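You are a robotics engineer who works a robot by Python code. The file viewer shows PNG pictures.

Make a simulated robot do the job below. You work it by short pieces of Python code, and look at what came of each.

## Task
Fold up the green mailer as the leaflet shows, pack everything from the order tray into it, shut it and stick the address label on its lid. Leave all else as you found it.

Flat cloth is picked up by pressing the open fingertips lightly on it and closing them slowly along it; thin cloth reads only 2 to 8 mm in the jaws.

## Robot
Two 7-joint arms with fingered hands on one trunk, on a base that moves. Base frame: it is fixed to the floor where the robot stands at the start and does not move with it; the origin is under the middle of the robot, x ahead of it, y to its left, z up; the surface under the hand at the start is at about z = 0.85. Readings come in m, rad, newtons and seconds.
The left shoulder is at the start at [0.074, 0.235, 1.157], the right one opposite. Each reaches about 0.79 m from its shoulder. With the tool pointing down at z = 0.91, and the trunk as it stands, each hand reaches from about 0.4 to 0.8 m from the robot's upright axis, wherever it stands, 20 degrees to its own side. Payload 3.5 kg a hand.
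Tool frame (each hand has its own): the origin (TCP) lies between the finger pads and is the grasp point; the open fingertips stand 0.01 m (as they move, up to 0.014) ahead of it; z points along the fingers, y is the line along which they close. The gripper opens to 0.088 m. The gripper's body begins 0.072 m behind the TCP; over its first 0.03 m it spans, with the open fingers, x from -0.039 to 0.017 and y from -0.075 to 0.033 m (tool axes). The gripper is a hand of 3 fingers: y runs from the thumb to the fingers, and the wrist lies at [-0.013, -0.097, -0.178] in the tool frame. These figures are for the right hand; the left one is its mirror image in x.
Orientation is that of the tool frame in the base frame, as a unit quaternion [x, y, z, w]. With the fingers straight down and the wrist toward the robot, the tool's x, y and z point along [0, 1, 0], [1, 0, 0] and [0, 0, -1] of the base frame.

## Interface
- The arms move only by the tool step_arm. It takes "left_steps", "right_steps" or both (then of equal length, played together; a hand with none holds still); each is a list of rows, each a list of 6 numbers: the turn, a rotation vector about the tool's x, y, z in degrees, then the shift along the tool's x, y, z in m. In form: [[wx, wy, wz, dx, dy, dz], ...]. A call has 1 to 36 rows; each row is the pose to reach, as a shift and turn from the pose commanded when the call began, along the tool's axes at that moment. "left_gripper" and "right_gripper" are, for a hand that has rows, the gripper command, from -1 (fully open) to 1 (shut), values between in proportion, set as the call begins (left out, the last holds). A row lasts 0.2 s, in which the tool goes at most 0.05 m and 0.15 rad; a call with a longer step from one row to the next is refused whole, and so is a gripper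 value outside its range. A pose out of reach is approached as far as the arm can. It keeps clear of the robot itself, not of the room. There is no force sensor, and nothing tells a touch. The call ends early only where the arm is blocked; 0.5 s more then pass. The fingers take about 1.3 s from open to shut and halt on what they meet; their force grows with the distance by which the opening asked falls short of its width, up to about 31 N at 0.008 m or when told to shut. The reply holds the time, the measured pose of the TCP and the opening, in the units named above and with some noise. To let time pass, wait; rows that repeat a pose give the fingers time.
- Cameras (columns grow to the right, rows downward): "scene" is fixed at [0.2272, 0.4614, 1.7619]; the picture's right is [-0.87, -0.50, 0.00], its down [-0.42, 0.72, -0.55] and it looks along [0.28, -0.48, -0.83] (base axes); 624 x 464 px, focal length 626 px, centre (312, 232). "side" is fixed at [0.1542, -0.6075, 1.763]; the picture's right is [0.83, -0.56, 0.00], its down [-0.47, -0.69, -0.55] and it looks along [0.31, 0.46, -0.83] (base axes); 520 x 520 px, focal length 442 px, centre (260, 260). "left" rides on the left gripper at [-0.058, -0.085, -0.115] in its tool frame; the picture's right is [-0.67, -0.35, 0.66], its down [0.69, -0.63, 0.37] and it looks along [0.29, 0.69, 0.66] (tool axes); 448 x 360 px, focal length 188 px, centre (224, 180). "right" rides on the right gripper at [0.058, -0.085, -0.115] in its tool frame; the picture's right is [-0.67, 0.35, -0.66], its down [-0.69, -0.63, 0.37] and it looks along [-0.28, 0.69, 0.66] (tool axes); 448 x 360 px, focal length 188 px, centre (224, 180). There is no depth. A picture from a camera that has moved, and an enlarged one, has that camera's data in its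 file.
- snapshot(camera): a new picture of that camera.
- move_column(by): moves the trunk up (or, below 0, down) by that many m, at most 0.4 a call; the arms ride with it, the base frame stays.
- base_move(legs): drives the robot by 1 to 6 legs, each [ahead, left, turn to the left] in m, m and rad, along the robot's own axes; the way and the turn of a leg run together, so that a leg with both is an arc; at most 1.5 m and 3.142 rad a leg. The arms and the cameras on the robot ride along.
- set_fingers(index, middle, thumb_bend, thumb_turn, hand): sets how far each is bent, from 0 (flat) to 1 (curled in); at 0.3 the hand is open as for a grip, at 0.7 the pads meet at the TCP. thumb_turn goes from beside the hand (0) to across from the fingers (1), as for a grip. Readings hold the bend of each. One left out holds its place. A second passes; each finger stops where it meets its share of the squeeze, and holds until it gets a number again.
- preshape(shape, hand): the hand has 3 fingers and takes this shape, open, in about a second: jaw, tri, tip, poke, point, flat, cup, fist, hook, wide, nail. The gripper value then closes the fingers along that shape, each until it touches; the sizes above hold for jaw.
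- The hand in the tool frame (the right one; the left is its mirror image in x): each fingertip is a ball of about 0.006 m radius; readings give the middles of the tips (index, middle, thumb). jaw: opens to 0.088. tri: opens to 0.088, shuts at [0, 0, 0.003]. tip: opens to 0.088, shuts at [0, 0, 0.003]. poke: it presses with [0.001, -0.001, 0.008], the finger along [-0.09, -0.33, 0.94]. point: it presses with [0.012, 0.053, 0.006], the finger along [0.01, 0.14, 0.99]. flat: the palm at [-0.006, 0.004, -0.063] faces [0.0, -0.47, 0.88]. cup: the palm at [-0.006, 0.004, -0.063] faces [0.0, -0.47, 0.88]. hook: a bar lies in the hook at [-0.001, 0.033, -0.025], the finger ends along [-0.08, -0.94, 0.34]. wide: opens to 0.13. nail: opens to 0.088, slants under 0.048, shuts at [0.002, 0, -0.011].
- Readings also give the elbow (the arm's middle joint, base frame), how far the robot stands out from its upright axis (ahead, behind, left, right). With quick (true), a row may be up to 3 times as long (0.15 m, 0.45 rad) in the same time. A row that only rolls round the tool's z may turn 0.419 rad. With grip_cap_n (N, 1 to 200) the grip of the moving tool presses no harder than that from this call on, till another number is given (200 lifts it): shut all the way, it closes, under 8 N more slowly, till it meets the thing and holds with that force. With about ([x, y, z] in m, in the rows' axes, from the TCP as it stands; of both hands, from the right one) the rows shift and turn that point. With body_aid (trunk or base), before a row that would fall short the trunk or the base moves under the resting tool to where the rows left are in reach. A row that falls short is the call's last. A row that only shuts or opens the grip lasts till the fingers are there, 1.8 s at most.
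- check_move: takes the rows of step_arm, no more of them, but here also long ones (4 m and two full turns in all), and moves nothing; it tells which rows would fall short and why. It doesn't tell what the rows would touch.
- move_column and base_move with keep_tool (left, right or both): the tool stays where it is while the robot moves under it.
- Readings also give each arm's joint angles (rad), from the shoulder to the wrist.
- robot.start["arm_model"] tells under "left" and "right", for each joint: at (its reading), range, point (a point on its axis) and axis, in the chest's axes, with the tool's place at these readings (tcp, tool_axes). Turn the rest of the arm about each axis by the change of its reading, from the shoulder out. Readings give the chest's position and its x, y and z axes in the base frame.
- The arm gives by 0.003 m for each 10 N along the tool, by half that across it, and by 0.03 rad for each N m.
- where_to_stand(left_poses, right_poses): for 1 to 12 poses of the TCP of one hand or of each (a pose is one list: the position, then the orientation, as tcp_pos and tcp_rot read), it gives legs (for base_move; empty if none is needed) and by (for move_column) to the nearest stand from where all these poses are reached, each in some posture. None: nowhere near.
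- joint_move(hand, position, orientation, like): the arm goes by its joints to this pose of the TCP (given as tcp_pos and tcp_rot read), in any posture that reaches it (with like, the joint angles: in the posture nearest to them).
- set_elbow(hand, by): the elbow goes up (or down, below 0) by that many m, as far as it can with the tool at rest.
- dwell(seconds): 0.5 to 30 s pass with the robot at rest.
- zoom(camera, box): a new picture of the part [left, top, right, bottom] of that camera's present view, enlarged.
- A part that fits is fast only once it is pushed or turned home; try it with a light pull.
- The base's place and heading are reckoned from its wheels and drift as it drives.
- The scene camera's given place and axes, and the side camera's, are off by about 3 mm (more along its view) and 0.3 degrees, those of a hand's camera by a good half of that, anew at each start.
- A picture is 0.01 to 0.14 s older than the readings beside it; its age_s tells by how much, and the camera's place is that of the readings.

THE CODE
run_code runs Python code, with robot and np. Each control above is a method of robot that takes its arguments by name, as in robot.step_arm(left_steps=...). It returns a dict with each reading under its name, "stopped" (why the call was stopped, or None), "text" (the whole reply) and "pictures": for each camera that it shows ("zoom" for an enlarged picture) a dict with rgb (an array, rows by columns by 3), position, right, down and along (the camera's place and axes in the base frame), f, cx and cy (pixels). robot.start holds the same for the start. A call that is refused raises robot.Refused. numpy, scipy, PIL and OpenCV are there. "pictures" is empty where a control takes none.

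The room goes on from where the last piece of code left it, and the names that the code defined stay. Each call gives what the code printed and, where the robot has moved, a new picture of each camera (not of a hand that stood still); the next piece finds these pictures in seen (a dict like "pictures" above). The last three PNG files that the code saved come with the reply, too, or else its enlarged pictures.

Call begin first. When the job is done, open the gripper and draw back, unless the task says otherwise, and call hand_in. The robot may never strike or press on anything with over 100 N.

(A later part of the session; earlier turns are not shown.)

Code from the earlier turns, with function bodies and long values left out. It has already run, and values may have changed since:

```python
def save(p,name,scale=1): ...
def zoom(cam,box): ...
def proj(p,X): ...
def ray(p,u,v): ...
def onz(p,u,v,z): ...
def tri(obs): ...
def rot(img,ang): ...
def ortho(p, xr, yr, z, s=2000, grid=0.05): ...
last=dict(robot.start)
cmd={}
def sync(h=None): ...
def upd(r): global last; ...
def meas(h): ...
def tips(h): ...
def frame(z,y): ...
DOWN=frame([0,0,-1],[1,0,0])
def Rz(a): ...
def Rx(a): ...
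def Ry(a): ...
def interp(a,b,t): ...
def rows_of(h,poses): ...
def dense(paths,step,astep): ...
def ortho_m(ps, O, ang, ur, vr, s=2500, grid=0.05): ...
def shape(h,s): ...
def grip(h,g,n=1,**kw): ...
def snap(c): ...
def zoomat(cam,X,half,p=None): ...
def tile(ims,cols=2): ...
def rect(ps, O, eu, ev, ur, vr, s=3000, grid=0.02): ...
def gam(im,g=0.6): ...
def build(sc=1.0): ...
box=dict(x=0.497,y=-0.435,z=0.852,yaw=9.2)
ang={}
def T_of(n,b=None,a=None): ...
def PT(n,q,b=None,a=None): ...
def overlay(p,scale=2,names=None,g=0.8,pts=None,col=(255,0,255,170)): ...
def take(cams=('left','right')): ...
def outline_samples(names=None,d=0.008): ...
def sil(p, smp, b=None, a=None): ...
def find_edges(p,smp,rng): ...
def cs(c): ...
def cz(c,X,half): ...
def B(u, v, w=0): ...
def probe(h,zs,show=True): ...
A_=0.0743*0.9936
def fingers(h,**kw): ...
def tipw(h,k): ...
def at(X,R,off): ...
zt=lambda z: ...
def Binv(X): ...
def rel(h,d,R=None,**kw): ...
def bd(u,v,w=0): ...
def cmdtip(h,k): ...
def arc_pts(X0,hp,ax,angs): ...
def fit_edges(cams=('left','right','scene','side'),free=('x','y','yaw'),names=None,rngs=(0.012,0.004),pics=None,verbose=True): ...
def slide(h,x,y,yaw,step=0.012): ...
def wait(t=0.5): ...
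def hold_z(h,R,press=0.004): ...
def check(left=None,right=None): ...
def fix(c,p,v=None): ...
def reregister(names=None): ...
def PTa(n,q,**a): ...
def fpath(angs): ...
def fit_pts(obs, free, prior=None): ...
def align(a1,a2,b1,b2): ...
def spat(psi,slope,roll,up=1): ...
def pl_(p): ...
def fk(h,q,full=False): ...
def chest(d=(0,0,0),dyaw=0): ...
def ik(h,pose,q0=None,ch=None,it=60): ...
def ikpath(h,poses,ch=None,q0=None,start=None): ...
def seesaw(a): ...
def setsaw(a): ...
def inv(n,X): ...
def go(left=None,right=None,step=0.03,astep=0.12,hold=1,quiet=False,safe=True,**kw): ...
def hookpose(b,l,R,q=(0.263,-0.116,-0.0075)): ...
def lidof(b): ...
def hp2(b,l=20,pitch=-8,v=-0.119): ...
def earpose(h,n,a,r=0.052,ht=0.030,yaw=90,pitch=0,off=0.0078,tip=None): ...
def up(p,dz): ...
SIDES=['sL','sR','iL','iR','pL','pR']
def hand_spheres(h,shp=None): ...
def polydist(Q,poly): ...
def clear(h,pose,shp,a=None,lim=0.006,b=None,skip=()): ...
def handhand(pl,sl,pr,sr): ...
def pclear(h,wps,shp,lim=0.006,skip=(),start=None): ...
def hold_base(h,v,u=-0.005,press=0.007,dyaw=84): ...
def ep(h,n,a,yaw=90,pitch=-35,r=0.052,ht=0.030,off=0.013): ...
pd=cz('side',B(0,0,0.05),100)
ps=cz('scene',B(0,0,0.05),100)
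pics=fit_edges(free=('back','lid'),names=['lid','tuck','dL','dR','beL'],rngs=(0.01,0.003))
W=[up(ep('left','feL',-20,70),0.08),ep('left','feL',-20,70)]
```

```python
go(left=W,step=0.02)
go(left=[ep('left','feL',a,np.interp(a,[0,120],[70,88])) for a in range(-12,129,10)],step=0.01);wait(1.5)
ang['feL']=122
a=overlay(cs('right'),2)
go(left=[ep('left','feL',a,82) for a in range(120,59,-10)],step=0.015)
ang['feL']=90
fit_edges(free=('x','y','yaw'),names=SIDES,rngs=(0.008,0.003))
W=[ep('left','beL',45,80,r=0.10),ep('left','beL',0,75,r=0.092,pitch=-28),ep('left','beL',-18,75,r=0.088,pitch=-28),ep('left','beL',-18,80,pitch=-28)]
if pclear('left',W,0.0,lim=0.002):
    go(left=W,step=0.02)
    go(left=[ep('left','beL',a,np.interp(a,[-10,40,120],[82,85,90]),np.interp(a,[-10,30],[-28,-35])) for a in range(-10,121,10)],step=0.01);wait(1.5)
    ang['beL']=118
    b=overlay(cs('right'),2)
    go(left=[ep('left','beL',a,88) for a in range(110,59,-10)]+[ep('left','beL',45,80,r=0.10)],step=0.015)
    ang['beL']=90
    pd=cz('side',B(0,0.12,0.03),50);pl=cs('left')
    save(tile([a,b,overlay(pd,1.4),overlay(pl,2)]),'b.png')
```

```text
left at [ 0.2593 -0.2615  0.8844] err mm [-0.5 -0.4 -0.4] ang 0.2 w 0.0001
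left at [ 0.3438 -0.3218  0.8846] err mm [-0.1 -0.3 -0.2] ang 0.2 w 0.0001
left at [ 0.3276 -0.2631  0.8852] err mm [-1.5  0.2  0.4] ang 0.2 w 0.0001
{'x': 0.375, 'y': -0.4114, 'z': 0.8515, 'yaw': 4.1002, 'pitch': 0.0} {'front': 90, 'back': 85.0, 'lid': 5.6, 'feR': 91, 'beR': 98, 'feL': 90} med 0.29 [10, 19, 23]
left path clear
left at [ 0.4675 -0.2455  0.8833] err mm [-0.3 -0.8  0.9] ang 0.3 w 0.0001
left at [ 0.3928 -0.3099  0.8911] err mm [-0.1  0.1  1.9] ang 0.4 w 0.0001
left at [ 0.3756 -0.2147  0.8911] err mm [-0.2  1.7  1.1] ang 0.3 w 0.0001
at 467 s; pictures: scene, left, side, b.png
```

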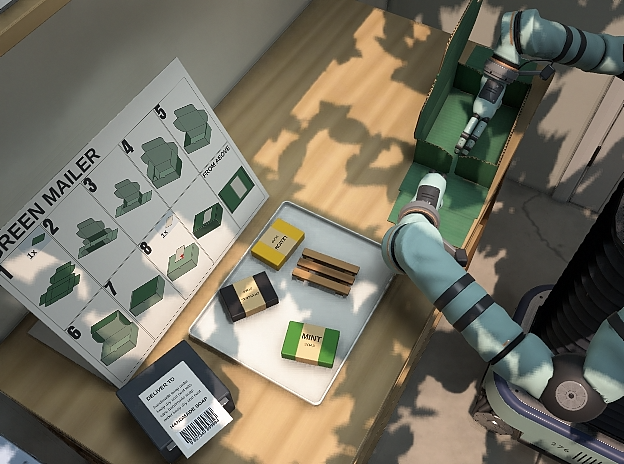

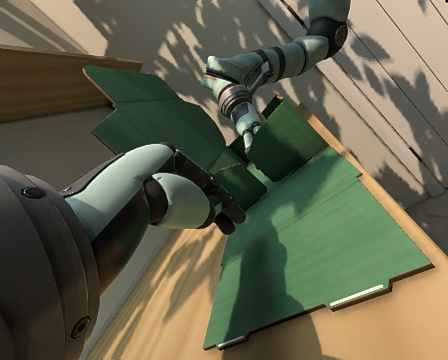

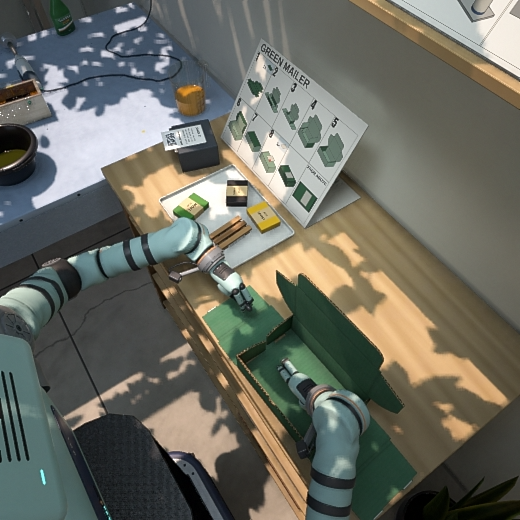

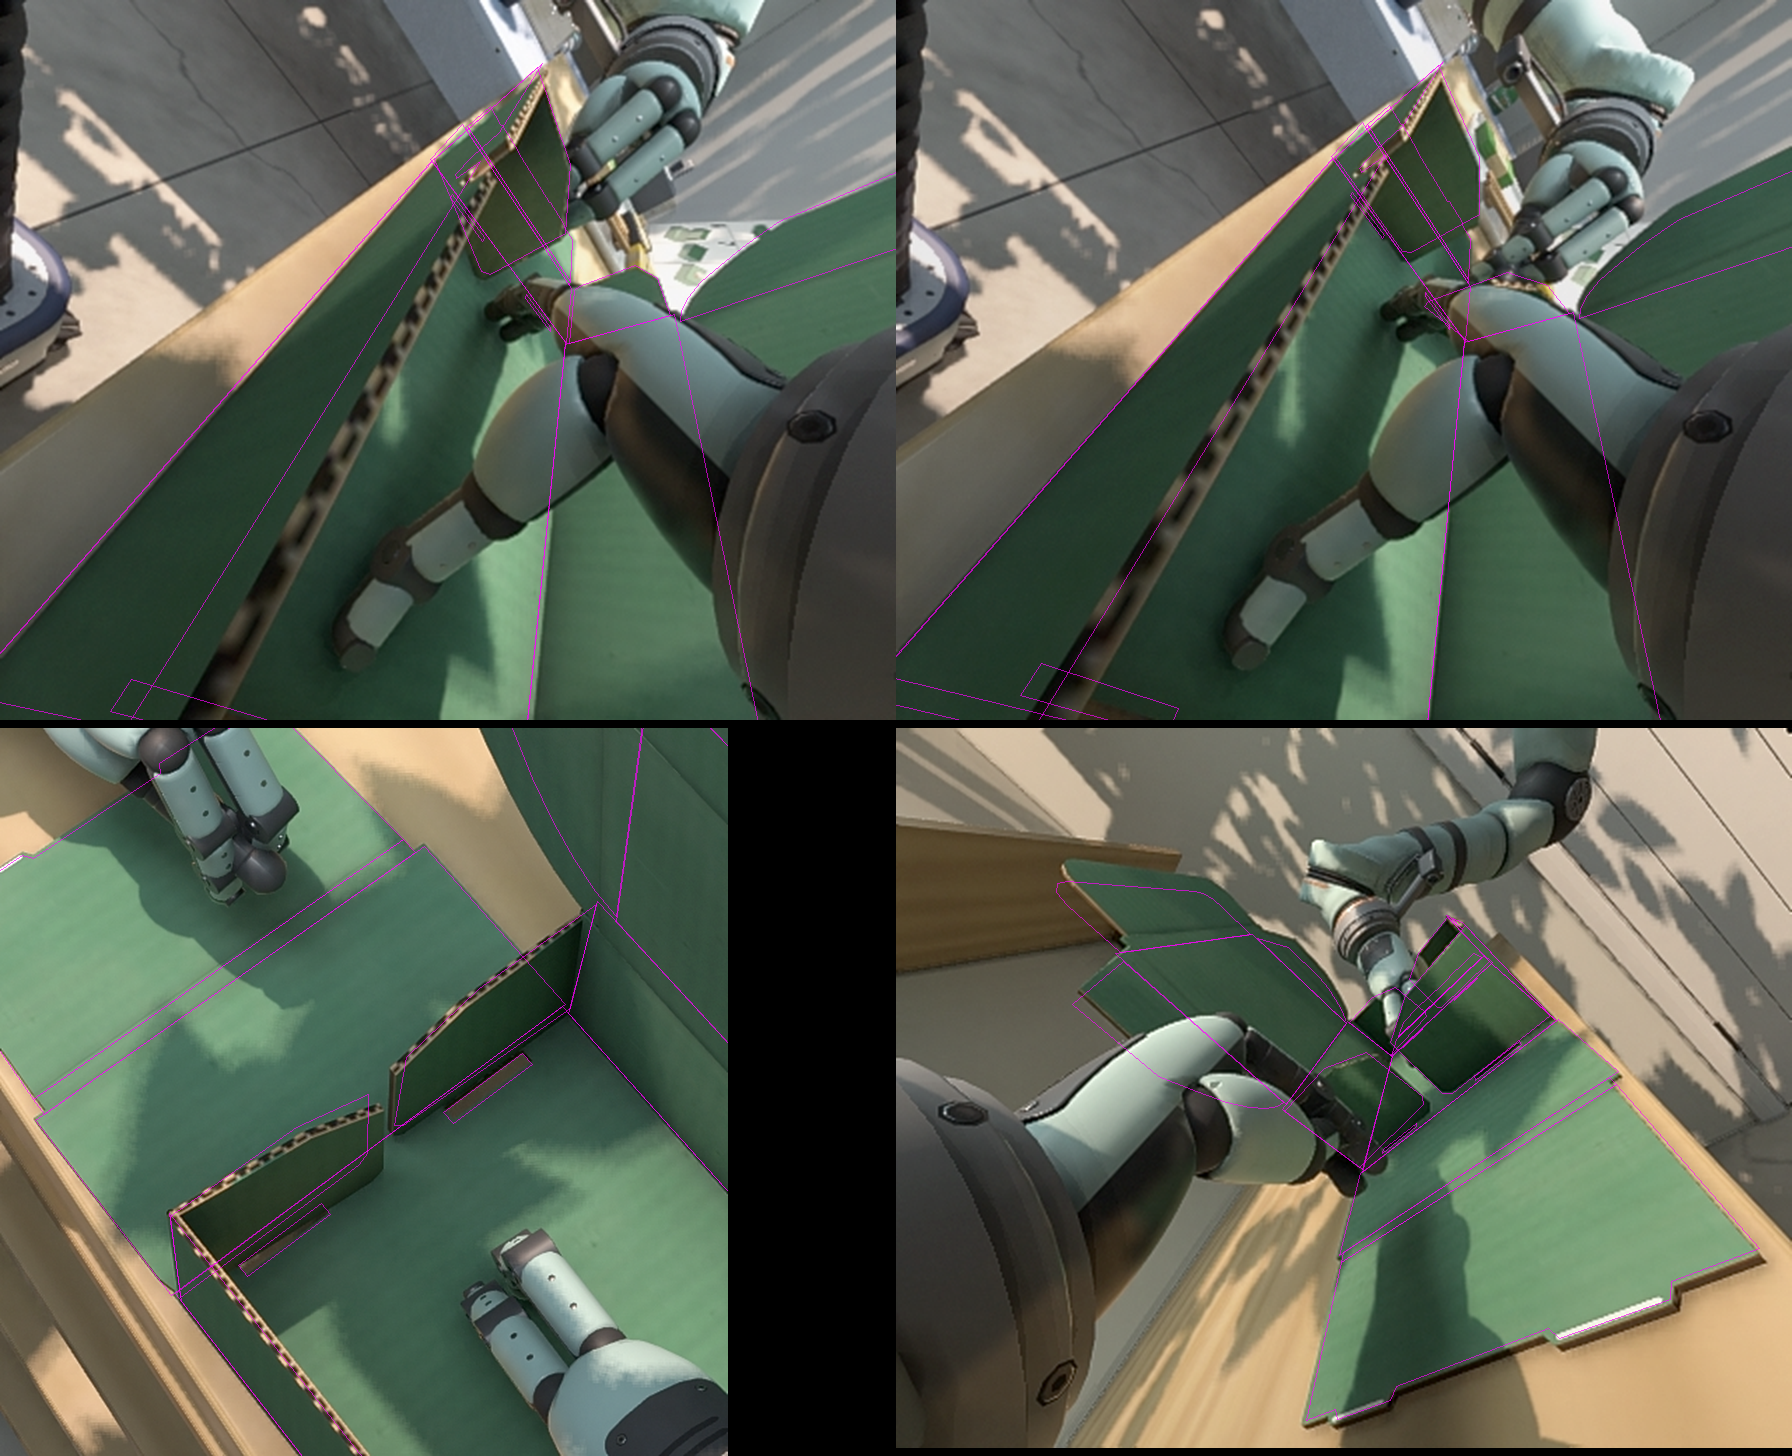

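```python
ang.update(feL=94,beL=90,back=89)
go(left=[up(cmd['left'],0.06),([0.30,-0.17,0.99],Rz(-45)*Ry(-10)*DOWN)])
go(right=up(cmd['right'],0.02),step=0.008,quiet=True)
go(right=up(cmd['right'],0.08),quiet=True)
shape('right','jaw');grip('right',0.0,3)
Rr=Rz(box['yaw'])*DOWN
Xp=PT('front',[-A_-0.040,-0.04,0])
W=[(Xp+[0.02,-0.02,0.08],Rz(30)*DOWN),(Xp+[0,0,0.06],Rr),(Xp,Rr)]
pclear('right',W,0.043)
go(right=W,step=0.02)
grip('right',1,grip_cap_n=12)
slide('right',0.335,-0.412,1.0)
grip('right',0.0,grip_cap_n=200)
go(right=[up(cmd['right'],0.07),([0.29,-0.50,0.99],Rz(25)*DOWN)],step=0.02)
pics=fit_edges(free=('x','y','yaw'),names=SIDES,rngs=(0.015,0.006,0.003))
pics=fit_edges(free=('back','lid'),names=['lid','tuck','dL','dR'],rngs=(0.015,0.006,0.003),pics=pics)
save(tile([overlay(pics[0],2),overlay(pics[1],2)]),'a.png')
```

```text
left at [ 0.3008 -0.1688  0.9908] err mm [0.8 1.2 0.8] ang 0.4 w 0.0001
right jaw [0.29, 0.27, 0.27, 0.98] [[0.0045, 0.0501, 0.0017], [-0.0088, 0.0537, 0.0019], [0.0012, -0.0523, 0.0007]] 0.0883
right grip 0.0 [0.51, 0.51, 0.5, 1.0] [[0.005, 0.0276, 0.0022], [-0.0086, 0.0272, 0.0029], [0.0003, -0.0296, 0.0028]] 0.0434
right path clear
right at [ 0.3049 -0.4572  0.892 ] err mm [ 0.7 -0.7  0.5] ang 0.0 w 0.0432
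right grip 1 [0.7, 0.7, 0.7, 1.0] [[0.0052, 0.004, 0.0047], [-0.01, 0.0044, 0.0034], [-0.0001, -0.0069, 0.003]] 0.0
right at [ 0.2622 -0.4554  0.8932] err mm [ 0.3 -2.1  1.7] ang 0.6 w 0.0
right grip 0.0 [0.5, 0.5, 0.5, 1.0] [[0.0045, 0.0272, 0.0047], [-0.009, 0.0278, 0.0042], [-0.0002, -0.0283, 0.0019]] 0.0426
right at [ 0.2894 -0.5006  0.9912] err mm [-0.6 -0.6  1.2] ang 0.1 w 0.043
Traceback (most recent call last):
  File "code67", line 16, in <module>
    pics=fit_edges(free=('x','y','yaw'),names=SIDES,rngs=(0.015,0.006,0.003))
  File "code24", line 23, in fit_edges
    o=least_squares(rs,x0,loss='soft_l1',f_scale=0.7,x_scale=[0.001 if k in 'xyz' else 0.5 for k in free])
  File "code24", line 21, in rs
    return np.concatenate(out)
           ~~~~~~~~~~~~~~^^^^^
ValueError: need at least one array to concatenate
at 487 s; pictures: scene, right, left, side
```

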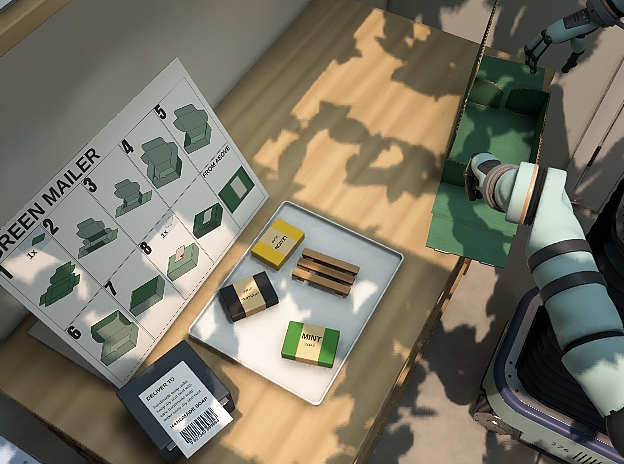

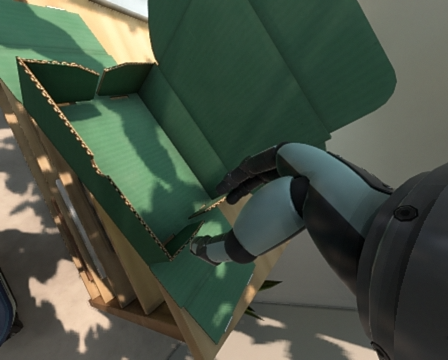

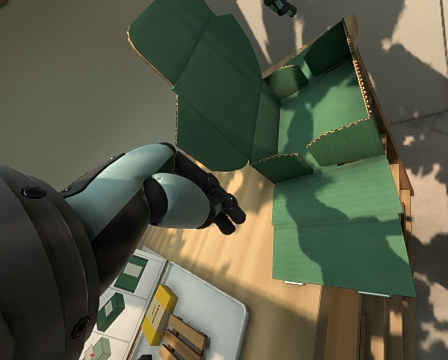

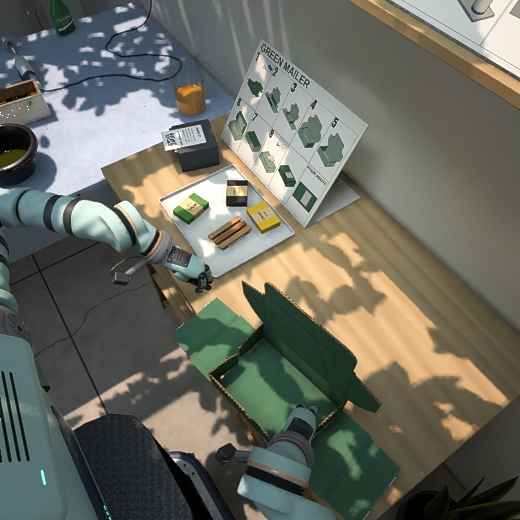

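```python
S3=(0.116+0.0696+0.006+0.0674)*0.9936;UE=0.068
ps=cs('side');pc=cs('scene')
fit_pts([(ps,175,334,'iL',(-UE,S3)),(ps,220,297,'iL',(UE,S3)),(ps,400,468,'iR',(UE,-S3)),(pc,426,246,'iL',(UE,S3)),(pc,505,267,'iL',(-UE,S3))],['x','y','yaw'])
pics=fit_edges(free=('x','y','yaw'),names=SIDES,rngs=(0.006,0.003))
pics=fit_edges(free=('back','lid'),names=['lid','tuck','dL','dR'],rngs=(0.015,0.006,0.003),pics=pics)
save(tile([overlay(pics[0],2),overlay(pics[1],2)]),'a.png')
```

```text
{'x': 0.3281, 'y': -0.4014, 'z': 0.8515, 'yaw': 10.7649, 'pitch': 0.0} {'front': 90, 'back': 89, 'lid': 5.6, 'feR': 91, 'beR': 98, 'feL': 94, 'beL': 90} res mm [-5.3  2.9 -3.4  0.5  3.4  1.7 -3.8 -1.6 -4.3  0.6]
{'x': 0.3254, 'y': -0.3999, 'z': 0.8515, 'yaw': 11.1127, 'pitch': 0.0} {'front': 90, 'back': 89, 'lid': 5.6, 'feR': 91, 'beR': 98, 'feL': 94, 'beL': 90} med 0.53 [20, 20, 22, 15]
{'x': 0.3254, 'y': -0.3999, 'z': 0.8515, 'yaw': 11.1127, 'pitch': 0.0} {'front': 90, 'back': 87.4, 'lid': 7.0, 'feR': 91, 'beR': 98, 'feL': 94, 'beL': 90} med 0.56 [8, 57]
at 487 s; pictures: a.png
```

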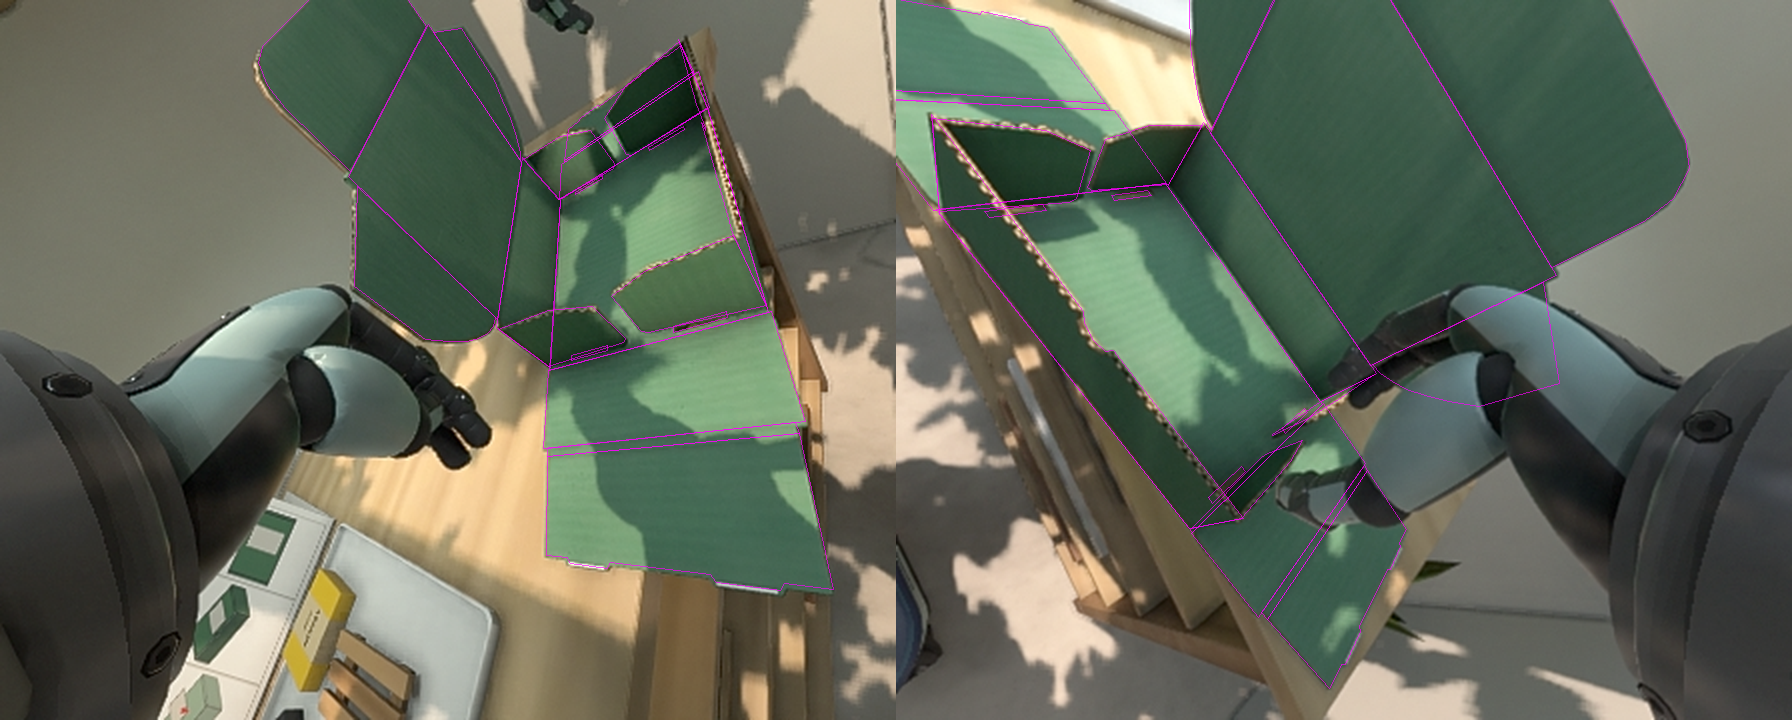

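```python
def hookshape(h):
    shape(h,'nail');grip(h,0.0,3);fingers(h,index=0.05,middle=0.05);wait(1.5);print(last[h+'_fingertips'])
hold_base('right',-0.025,u=0.012)
hookshape('left')
THX=np.array([0,-0.029,-0.011])
def sidepose(h,s_,pi,u=-0.02,yaw=80,pitch=-20,dep=0.013,off=0.008):
    n='L' if h=='left' else 'R';sg=1 if h=='left' else -1
    X=PTa('i'+n,[u,sg*(S3-dep),-off],**{'s'+n:s_,'p'+n:pi,'i'+n:pi})
    return at(X,Rz(box['yaw']-sg*yaw)*Ry(pitch)*DOWN,THX)
for s_ in (0,30,60,92):
    pi=min(0.45*s_,14);p=sidepose('left',s_,pi,pitch=np.interp(s_,[0,80],[-20,-15]))
    print(s_,clear('left',p,'nailx',dict(sL=s_,pL=pi,iL=pi)),handhand(p,'nailx',cmd['right'],'wide'))
W=[up(sidepose('left',0,0,dep=-0.016),0.07),sidepose('left',0,0,dep=-0.016,off=0.012),sidepose('left',0,0,off=0.011)]
pclear('left',W,'nailx',lim=0.003);print(check(left=W+[sidepose('left',92,14)]))
```

```text
right wide [0.14, 0.17, 0.0, 1.0] [[0.0057, 0.0692, -0.0114], [-0.0093, 0.0686, -0.0092], [-0.0014, -0.0703, -0.011]] 0.1279
right near:
  wp2 t=0.75 thumbtip-beR:1
  wp2 t=0.88 thumbtip-beR:1
  wp2 t=1.00 thumbtip-beR:0
Traceback (most recent call last):
  File "code69", line 4, in <module>
    hold_base('right',-0.025,u=0.012)
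    ~~~~~~~~~^^^^^^^^^^^^^^^^^^^^^^^^
  File "code61", line 16, in hold_base
    if not pclear(h,W,'wide',lim=0.003): raise RuntimeError('not clear')
                                         ^^^^^^^^^^^^^^^^^^^^^^^^^^^^^^^
RuntimeError: not clear
at 488 s; pictures: scene, right, side
```

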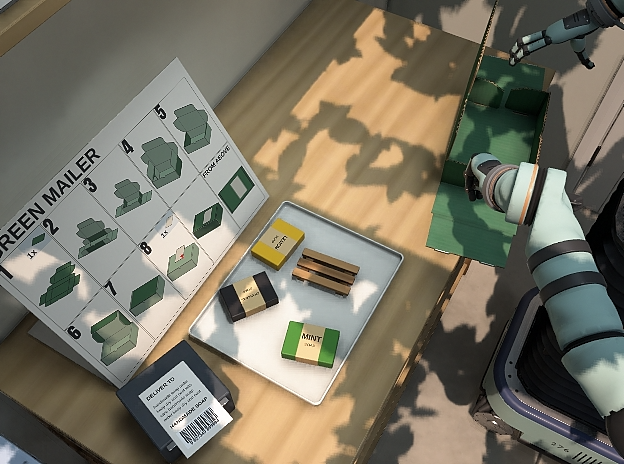

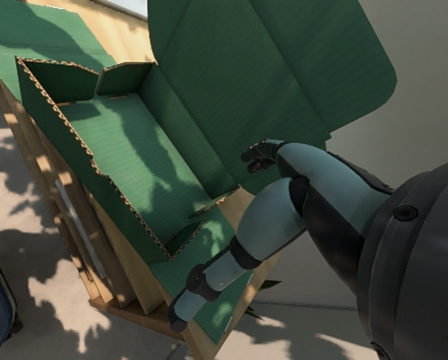

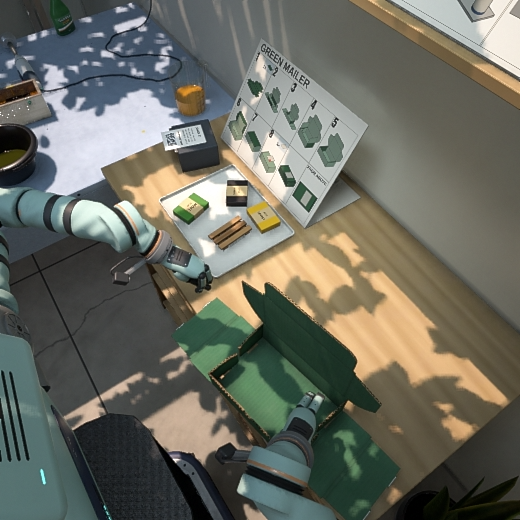

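```python
hold_base('right',-0.013,u=0.012)
hookshape('left')
THX=np.array([0,-0.029,-0.011])
def sidepose(h,s_,pi,u=-0.02,yaw=80,pitch=-20,dep=0.013,off=0.008):
    n='L' if h=='left' else 'R';sg=1 if h=='left' else -1
    X=PTa('i'+n,[u,sg*(S3-dep),-off],**{'s'+n:s_,'p'+n:pi,'i'+n:pi})
    return at(X,Rz(box['yaw']-sg*yaw)*Ry(pitch)*DOWN,THX)
for s_ in (0,30,60,92):
    pi=min(0.45*s_,14);p=sidepose('left',s_,pi,pitch=np.interp(s_,[0,80],[-20,-25]))
    print(s_,clear('left',p,'nailx',dict(sL=s_,pL=pi,iL=pi)),handhand(p,'nailx',cmd['right'],'wide'))
W=[up(sidepose('left',0,0,dep=-0.016),0.07),sidepose('left',0,0,dep=-0.016,off=0.012),sidepose('left',0,0,off=0.011)]
pclear('left',W,'nailx',lim=0.003);print(check(left=W+[sidepose('left',92,14)]))
```

```text
right path clear
right at [ 0.3387 -0.4113  0.845 ] err mm [-1.  -0.9  4.9] ang 0.3 w 0.1298
left nail [0.34, 0.93, 0.32, 1.0] [[-0.0016, 0.0462, 0.0031], [0.007, -0.0037, -0.0388], [0.0024, -0.0397, 0.0036]] 0.0783
left grip 0.0 [0.57, 0.93, 0.38, 1.0] [[0.0005, 0.0272, -0.0102], [0.008, -0.0022, -0.0409], [-0.0002, -0.029, -0.0114]] 0.0433
left [0.24, 0.62, 0.38, 1.0] [[-0.0083, 0.0605, -0.0083], [0.0096, 0.022, -0.0077], [-0.0002, -0.029, -0.0114]]
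[[-0.0088, 0.0774, -0.0164], [0.0094, 0.0738, -0.0061], [-0.0002, -0.029, -0.0114]]
0 thumb-iL:-1 thumbtip-iL:0 middletip/indextip 78 mm
30 thumbtip-iL:0 middletip/middle 100 mm
60 thumbtip-iL:0 middletip/flange 94 mm
92 thumbtip-iL:0 middletip/wrist 37 mm
left near:
  wp0 t=0.12 middletip-dL:0
  wp2 t=0.75 thumb-iL:2
  wp2 t=0.88 thumb-iL:-1
  wp2 t=1.00 thumb-iL:-3
every row is in reach
at 500 s; pictures: scene, right, left, side
```

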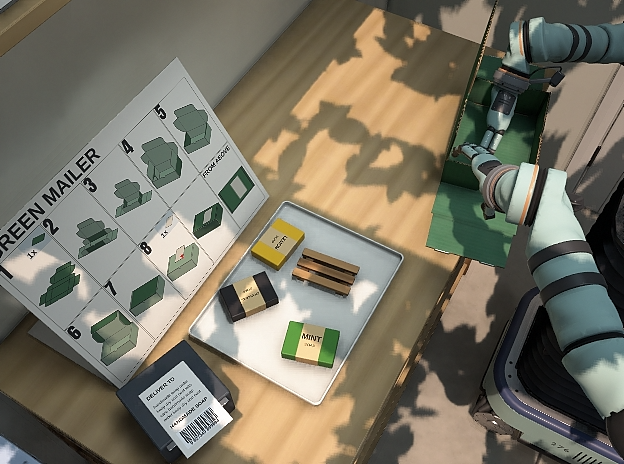

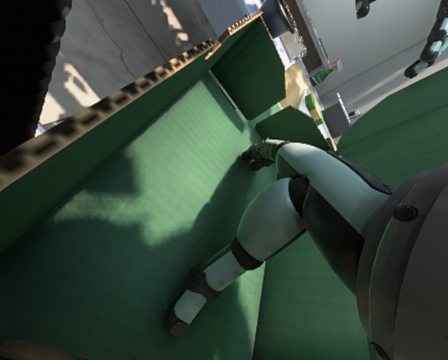

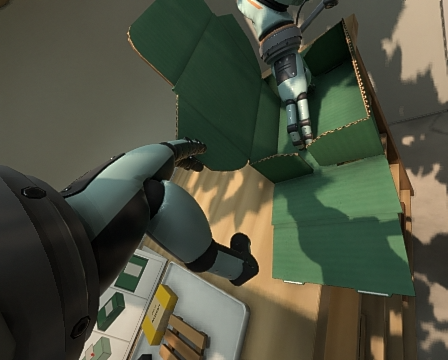

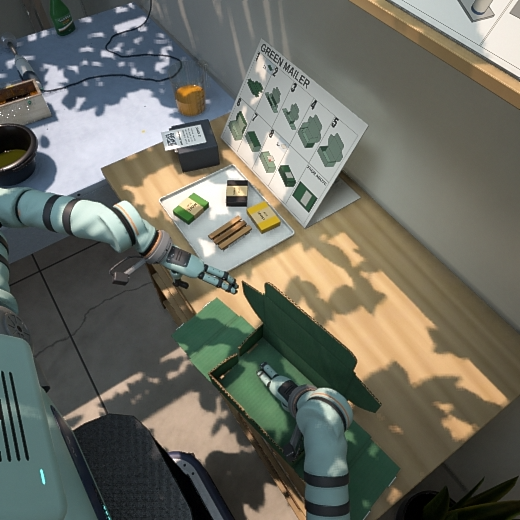

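```python
W=[(cmd['left'][0]+[-0.05,0.02,0],None),up(sidepose('left',0,0,dep=-0.016),0.07),sidepose('left',0,0,dep=-0.016,off=0.012),sidepose('left',0,0,dep=0.011,off=0.010)]
go(left=W[:3],step=0.02);go(left=W[3],step=0.008)
a=overlay(cs('left'),2)
def sidepath(h,ss,**kw): return [sidepose(h,s_,min(0.45*s_,14),pitch=np.interp(s_,[0,80],[-20,-25]),dep=np.interp(s_,[0,30],[0.012,0.016]),**kw) for s_ in ss]
go(left=sidepath('left',range(0,56,5)),step=0.012)
ang.update(sL=55,pL=14,iL=14)
b=overlay(cs('left'),2);c=overlay(cs('right'),2)
save(tile([a,b,c]),'a.png')
```

```text
left at [ 0.2627 -0.1629  0.8405] err mm [-1.6  1.6  1.4] ang 0.3 w 0.0911
left at [ 0.2688 -0.1892  0.8415] err mm [-0.7  1.8  0.4] ang 0.3 w 0.0917
left at [ 0.2841 -0.2646  0.965 ] err mm [0.1 0.1 0.2] ang 0.3 w 0.0917
at 509 s; pictures: scene, left, side, a.png
```

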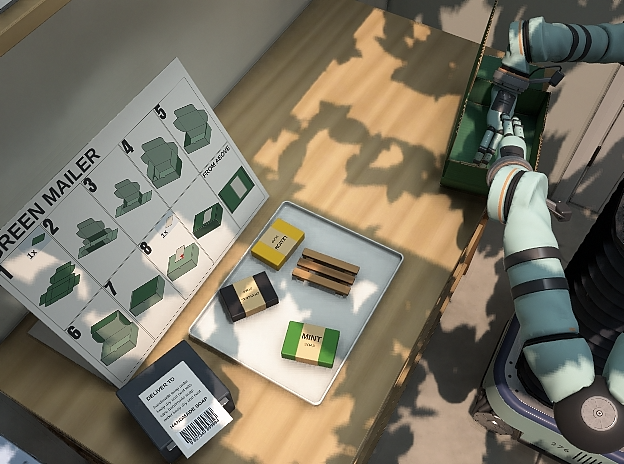

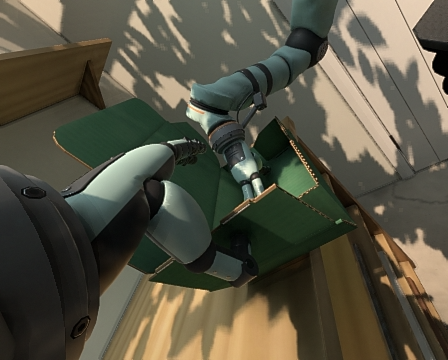

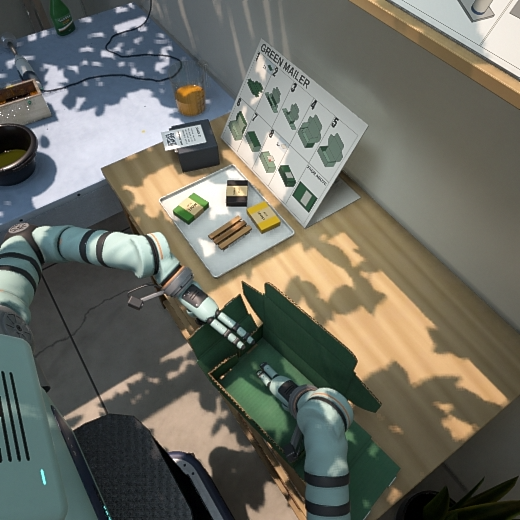

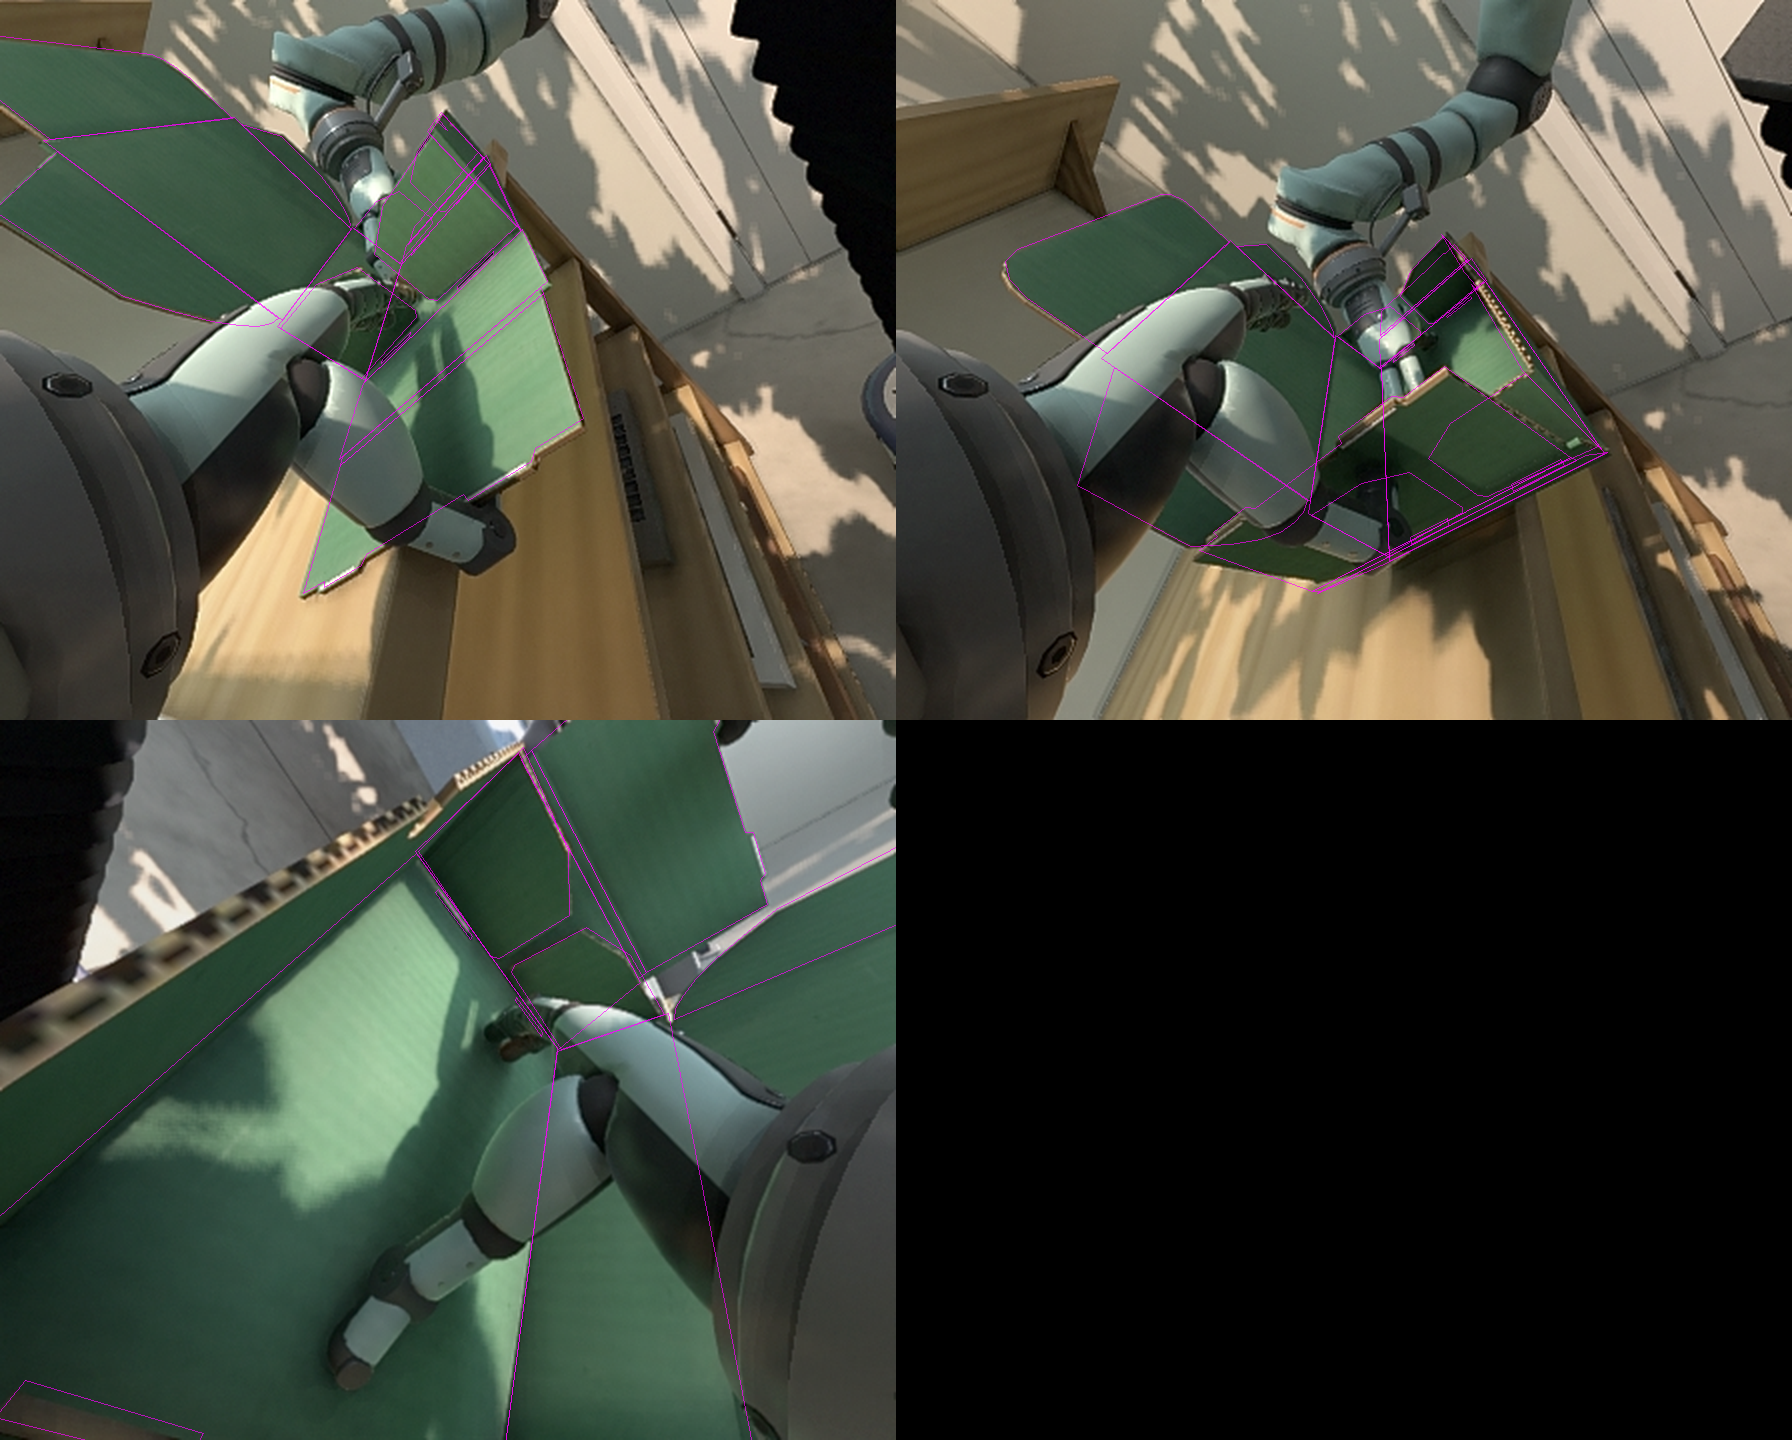

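```python
for s_ in (55,65,80,92):
    a=dict(sL=s_,pL=14,iL=14)
    print(s_,[np.round(inv('dL',PTa('iL',q,**a)),4) for q in((UE,S3),(0.0715,0.1905))])
X=PT('iL',(UE,S3))
save(tile([overlay(cz('scene',X,30),1.4),overlay(cz('side',X,30),1.3),gam(cz('right',X,50)),gam(cz('left',X,50))]),'a.png')
```

```text
55 [array([0.2031, 0.1652, 0.0043]), array([0.1367, 0.1571, 0.0059])]
65 [array([0.2098, 0.1421, 0.0038]), array([0.143 , 0.1456, 0.0054])]
80 [array([0.2121, 0.1062, 0.0036]), array([0.1485, 0.1268, 0.005 ])]
92 [array([0.2072, 0.0777, 0.004 ]), array([0.1492, 0.1111, 0.0049])]
at 509 s; pictures: a.png
```

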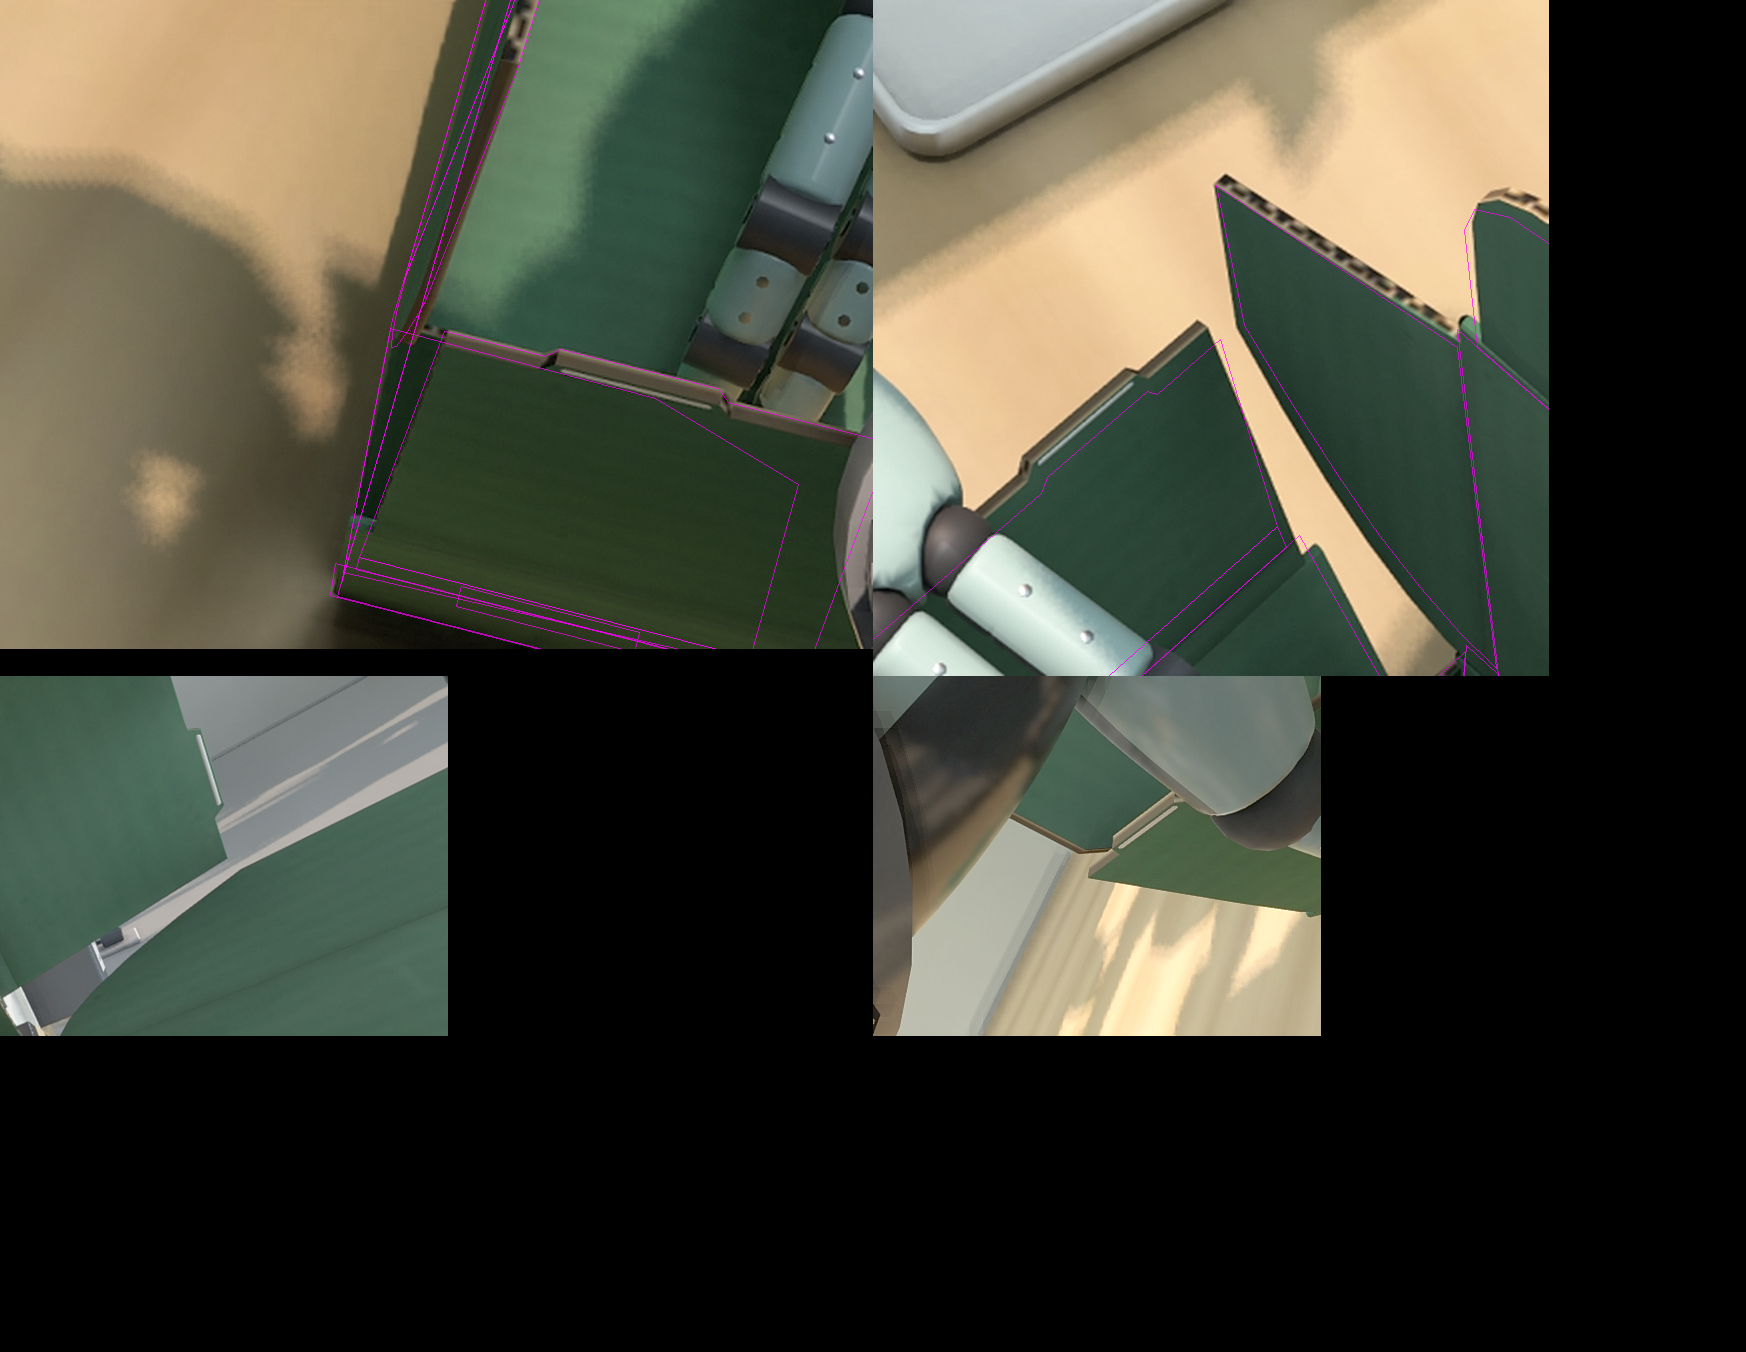

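```python
go(left=sidepath('left',[60,65,70]),step=0.008)
ang.update(sL=72,pL=11,iL=11)
X=PT('iL',(UE,S3));a=overlay(cz('scene',X,40),1.4)
go(left=sidepath('left',[75,80,85,90]),step=0.008);wait(1)
ang.update(sL=90,pL=14,iL=14)
X=PT('iL',(0,S3));b=overlay(cz('side',B(0,0.11,0.07),50),1.3);c=overlay(cs('left'),2);d=overlay(cs('right'),2)
save(tile([a,b,c,d]),'a.png')
```

```text
left at [ 0.2901 -0.294   0.9772] err mm [0.2 0.9 1.3] ang 0.4 w 0.0916
left at [ 0.2986 -0.3383  0.9783] err mm [ 0.3 -0.8  0.8] ang 0.3 w 0.092
at 514 s; pictures: scene, left, side, a.png
```

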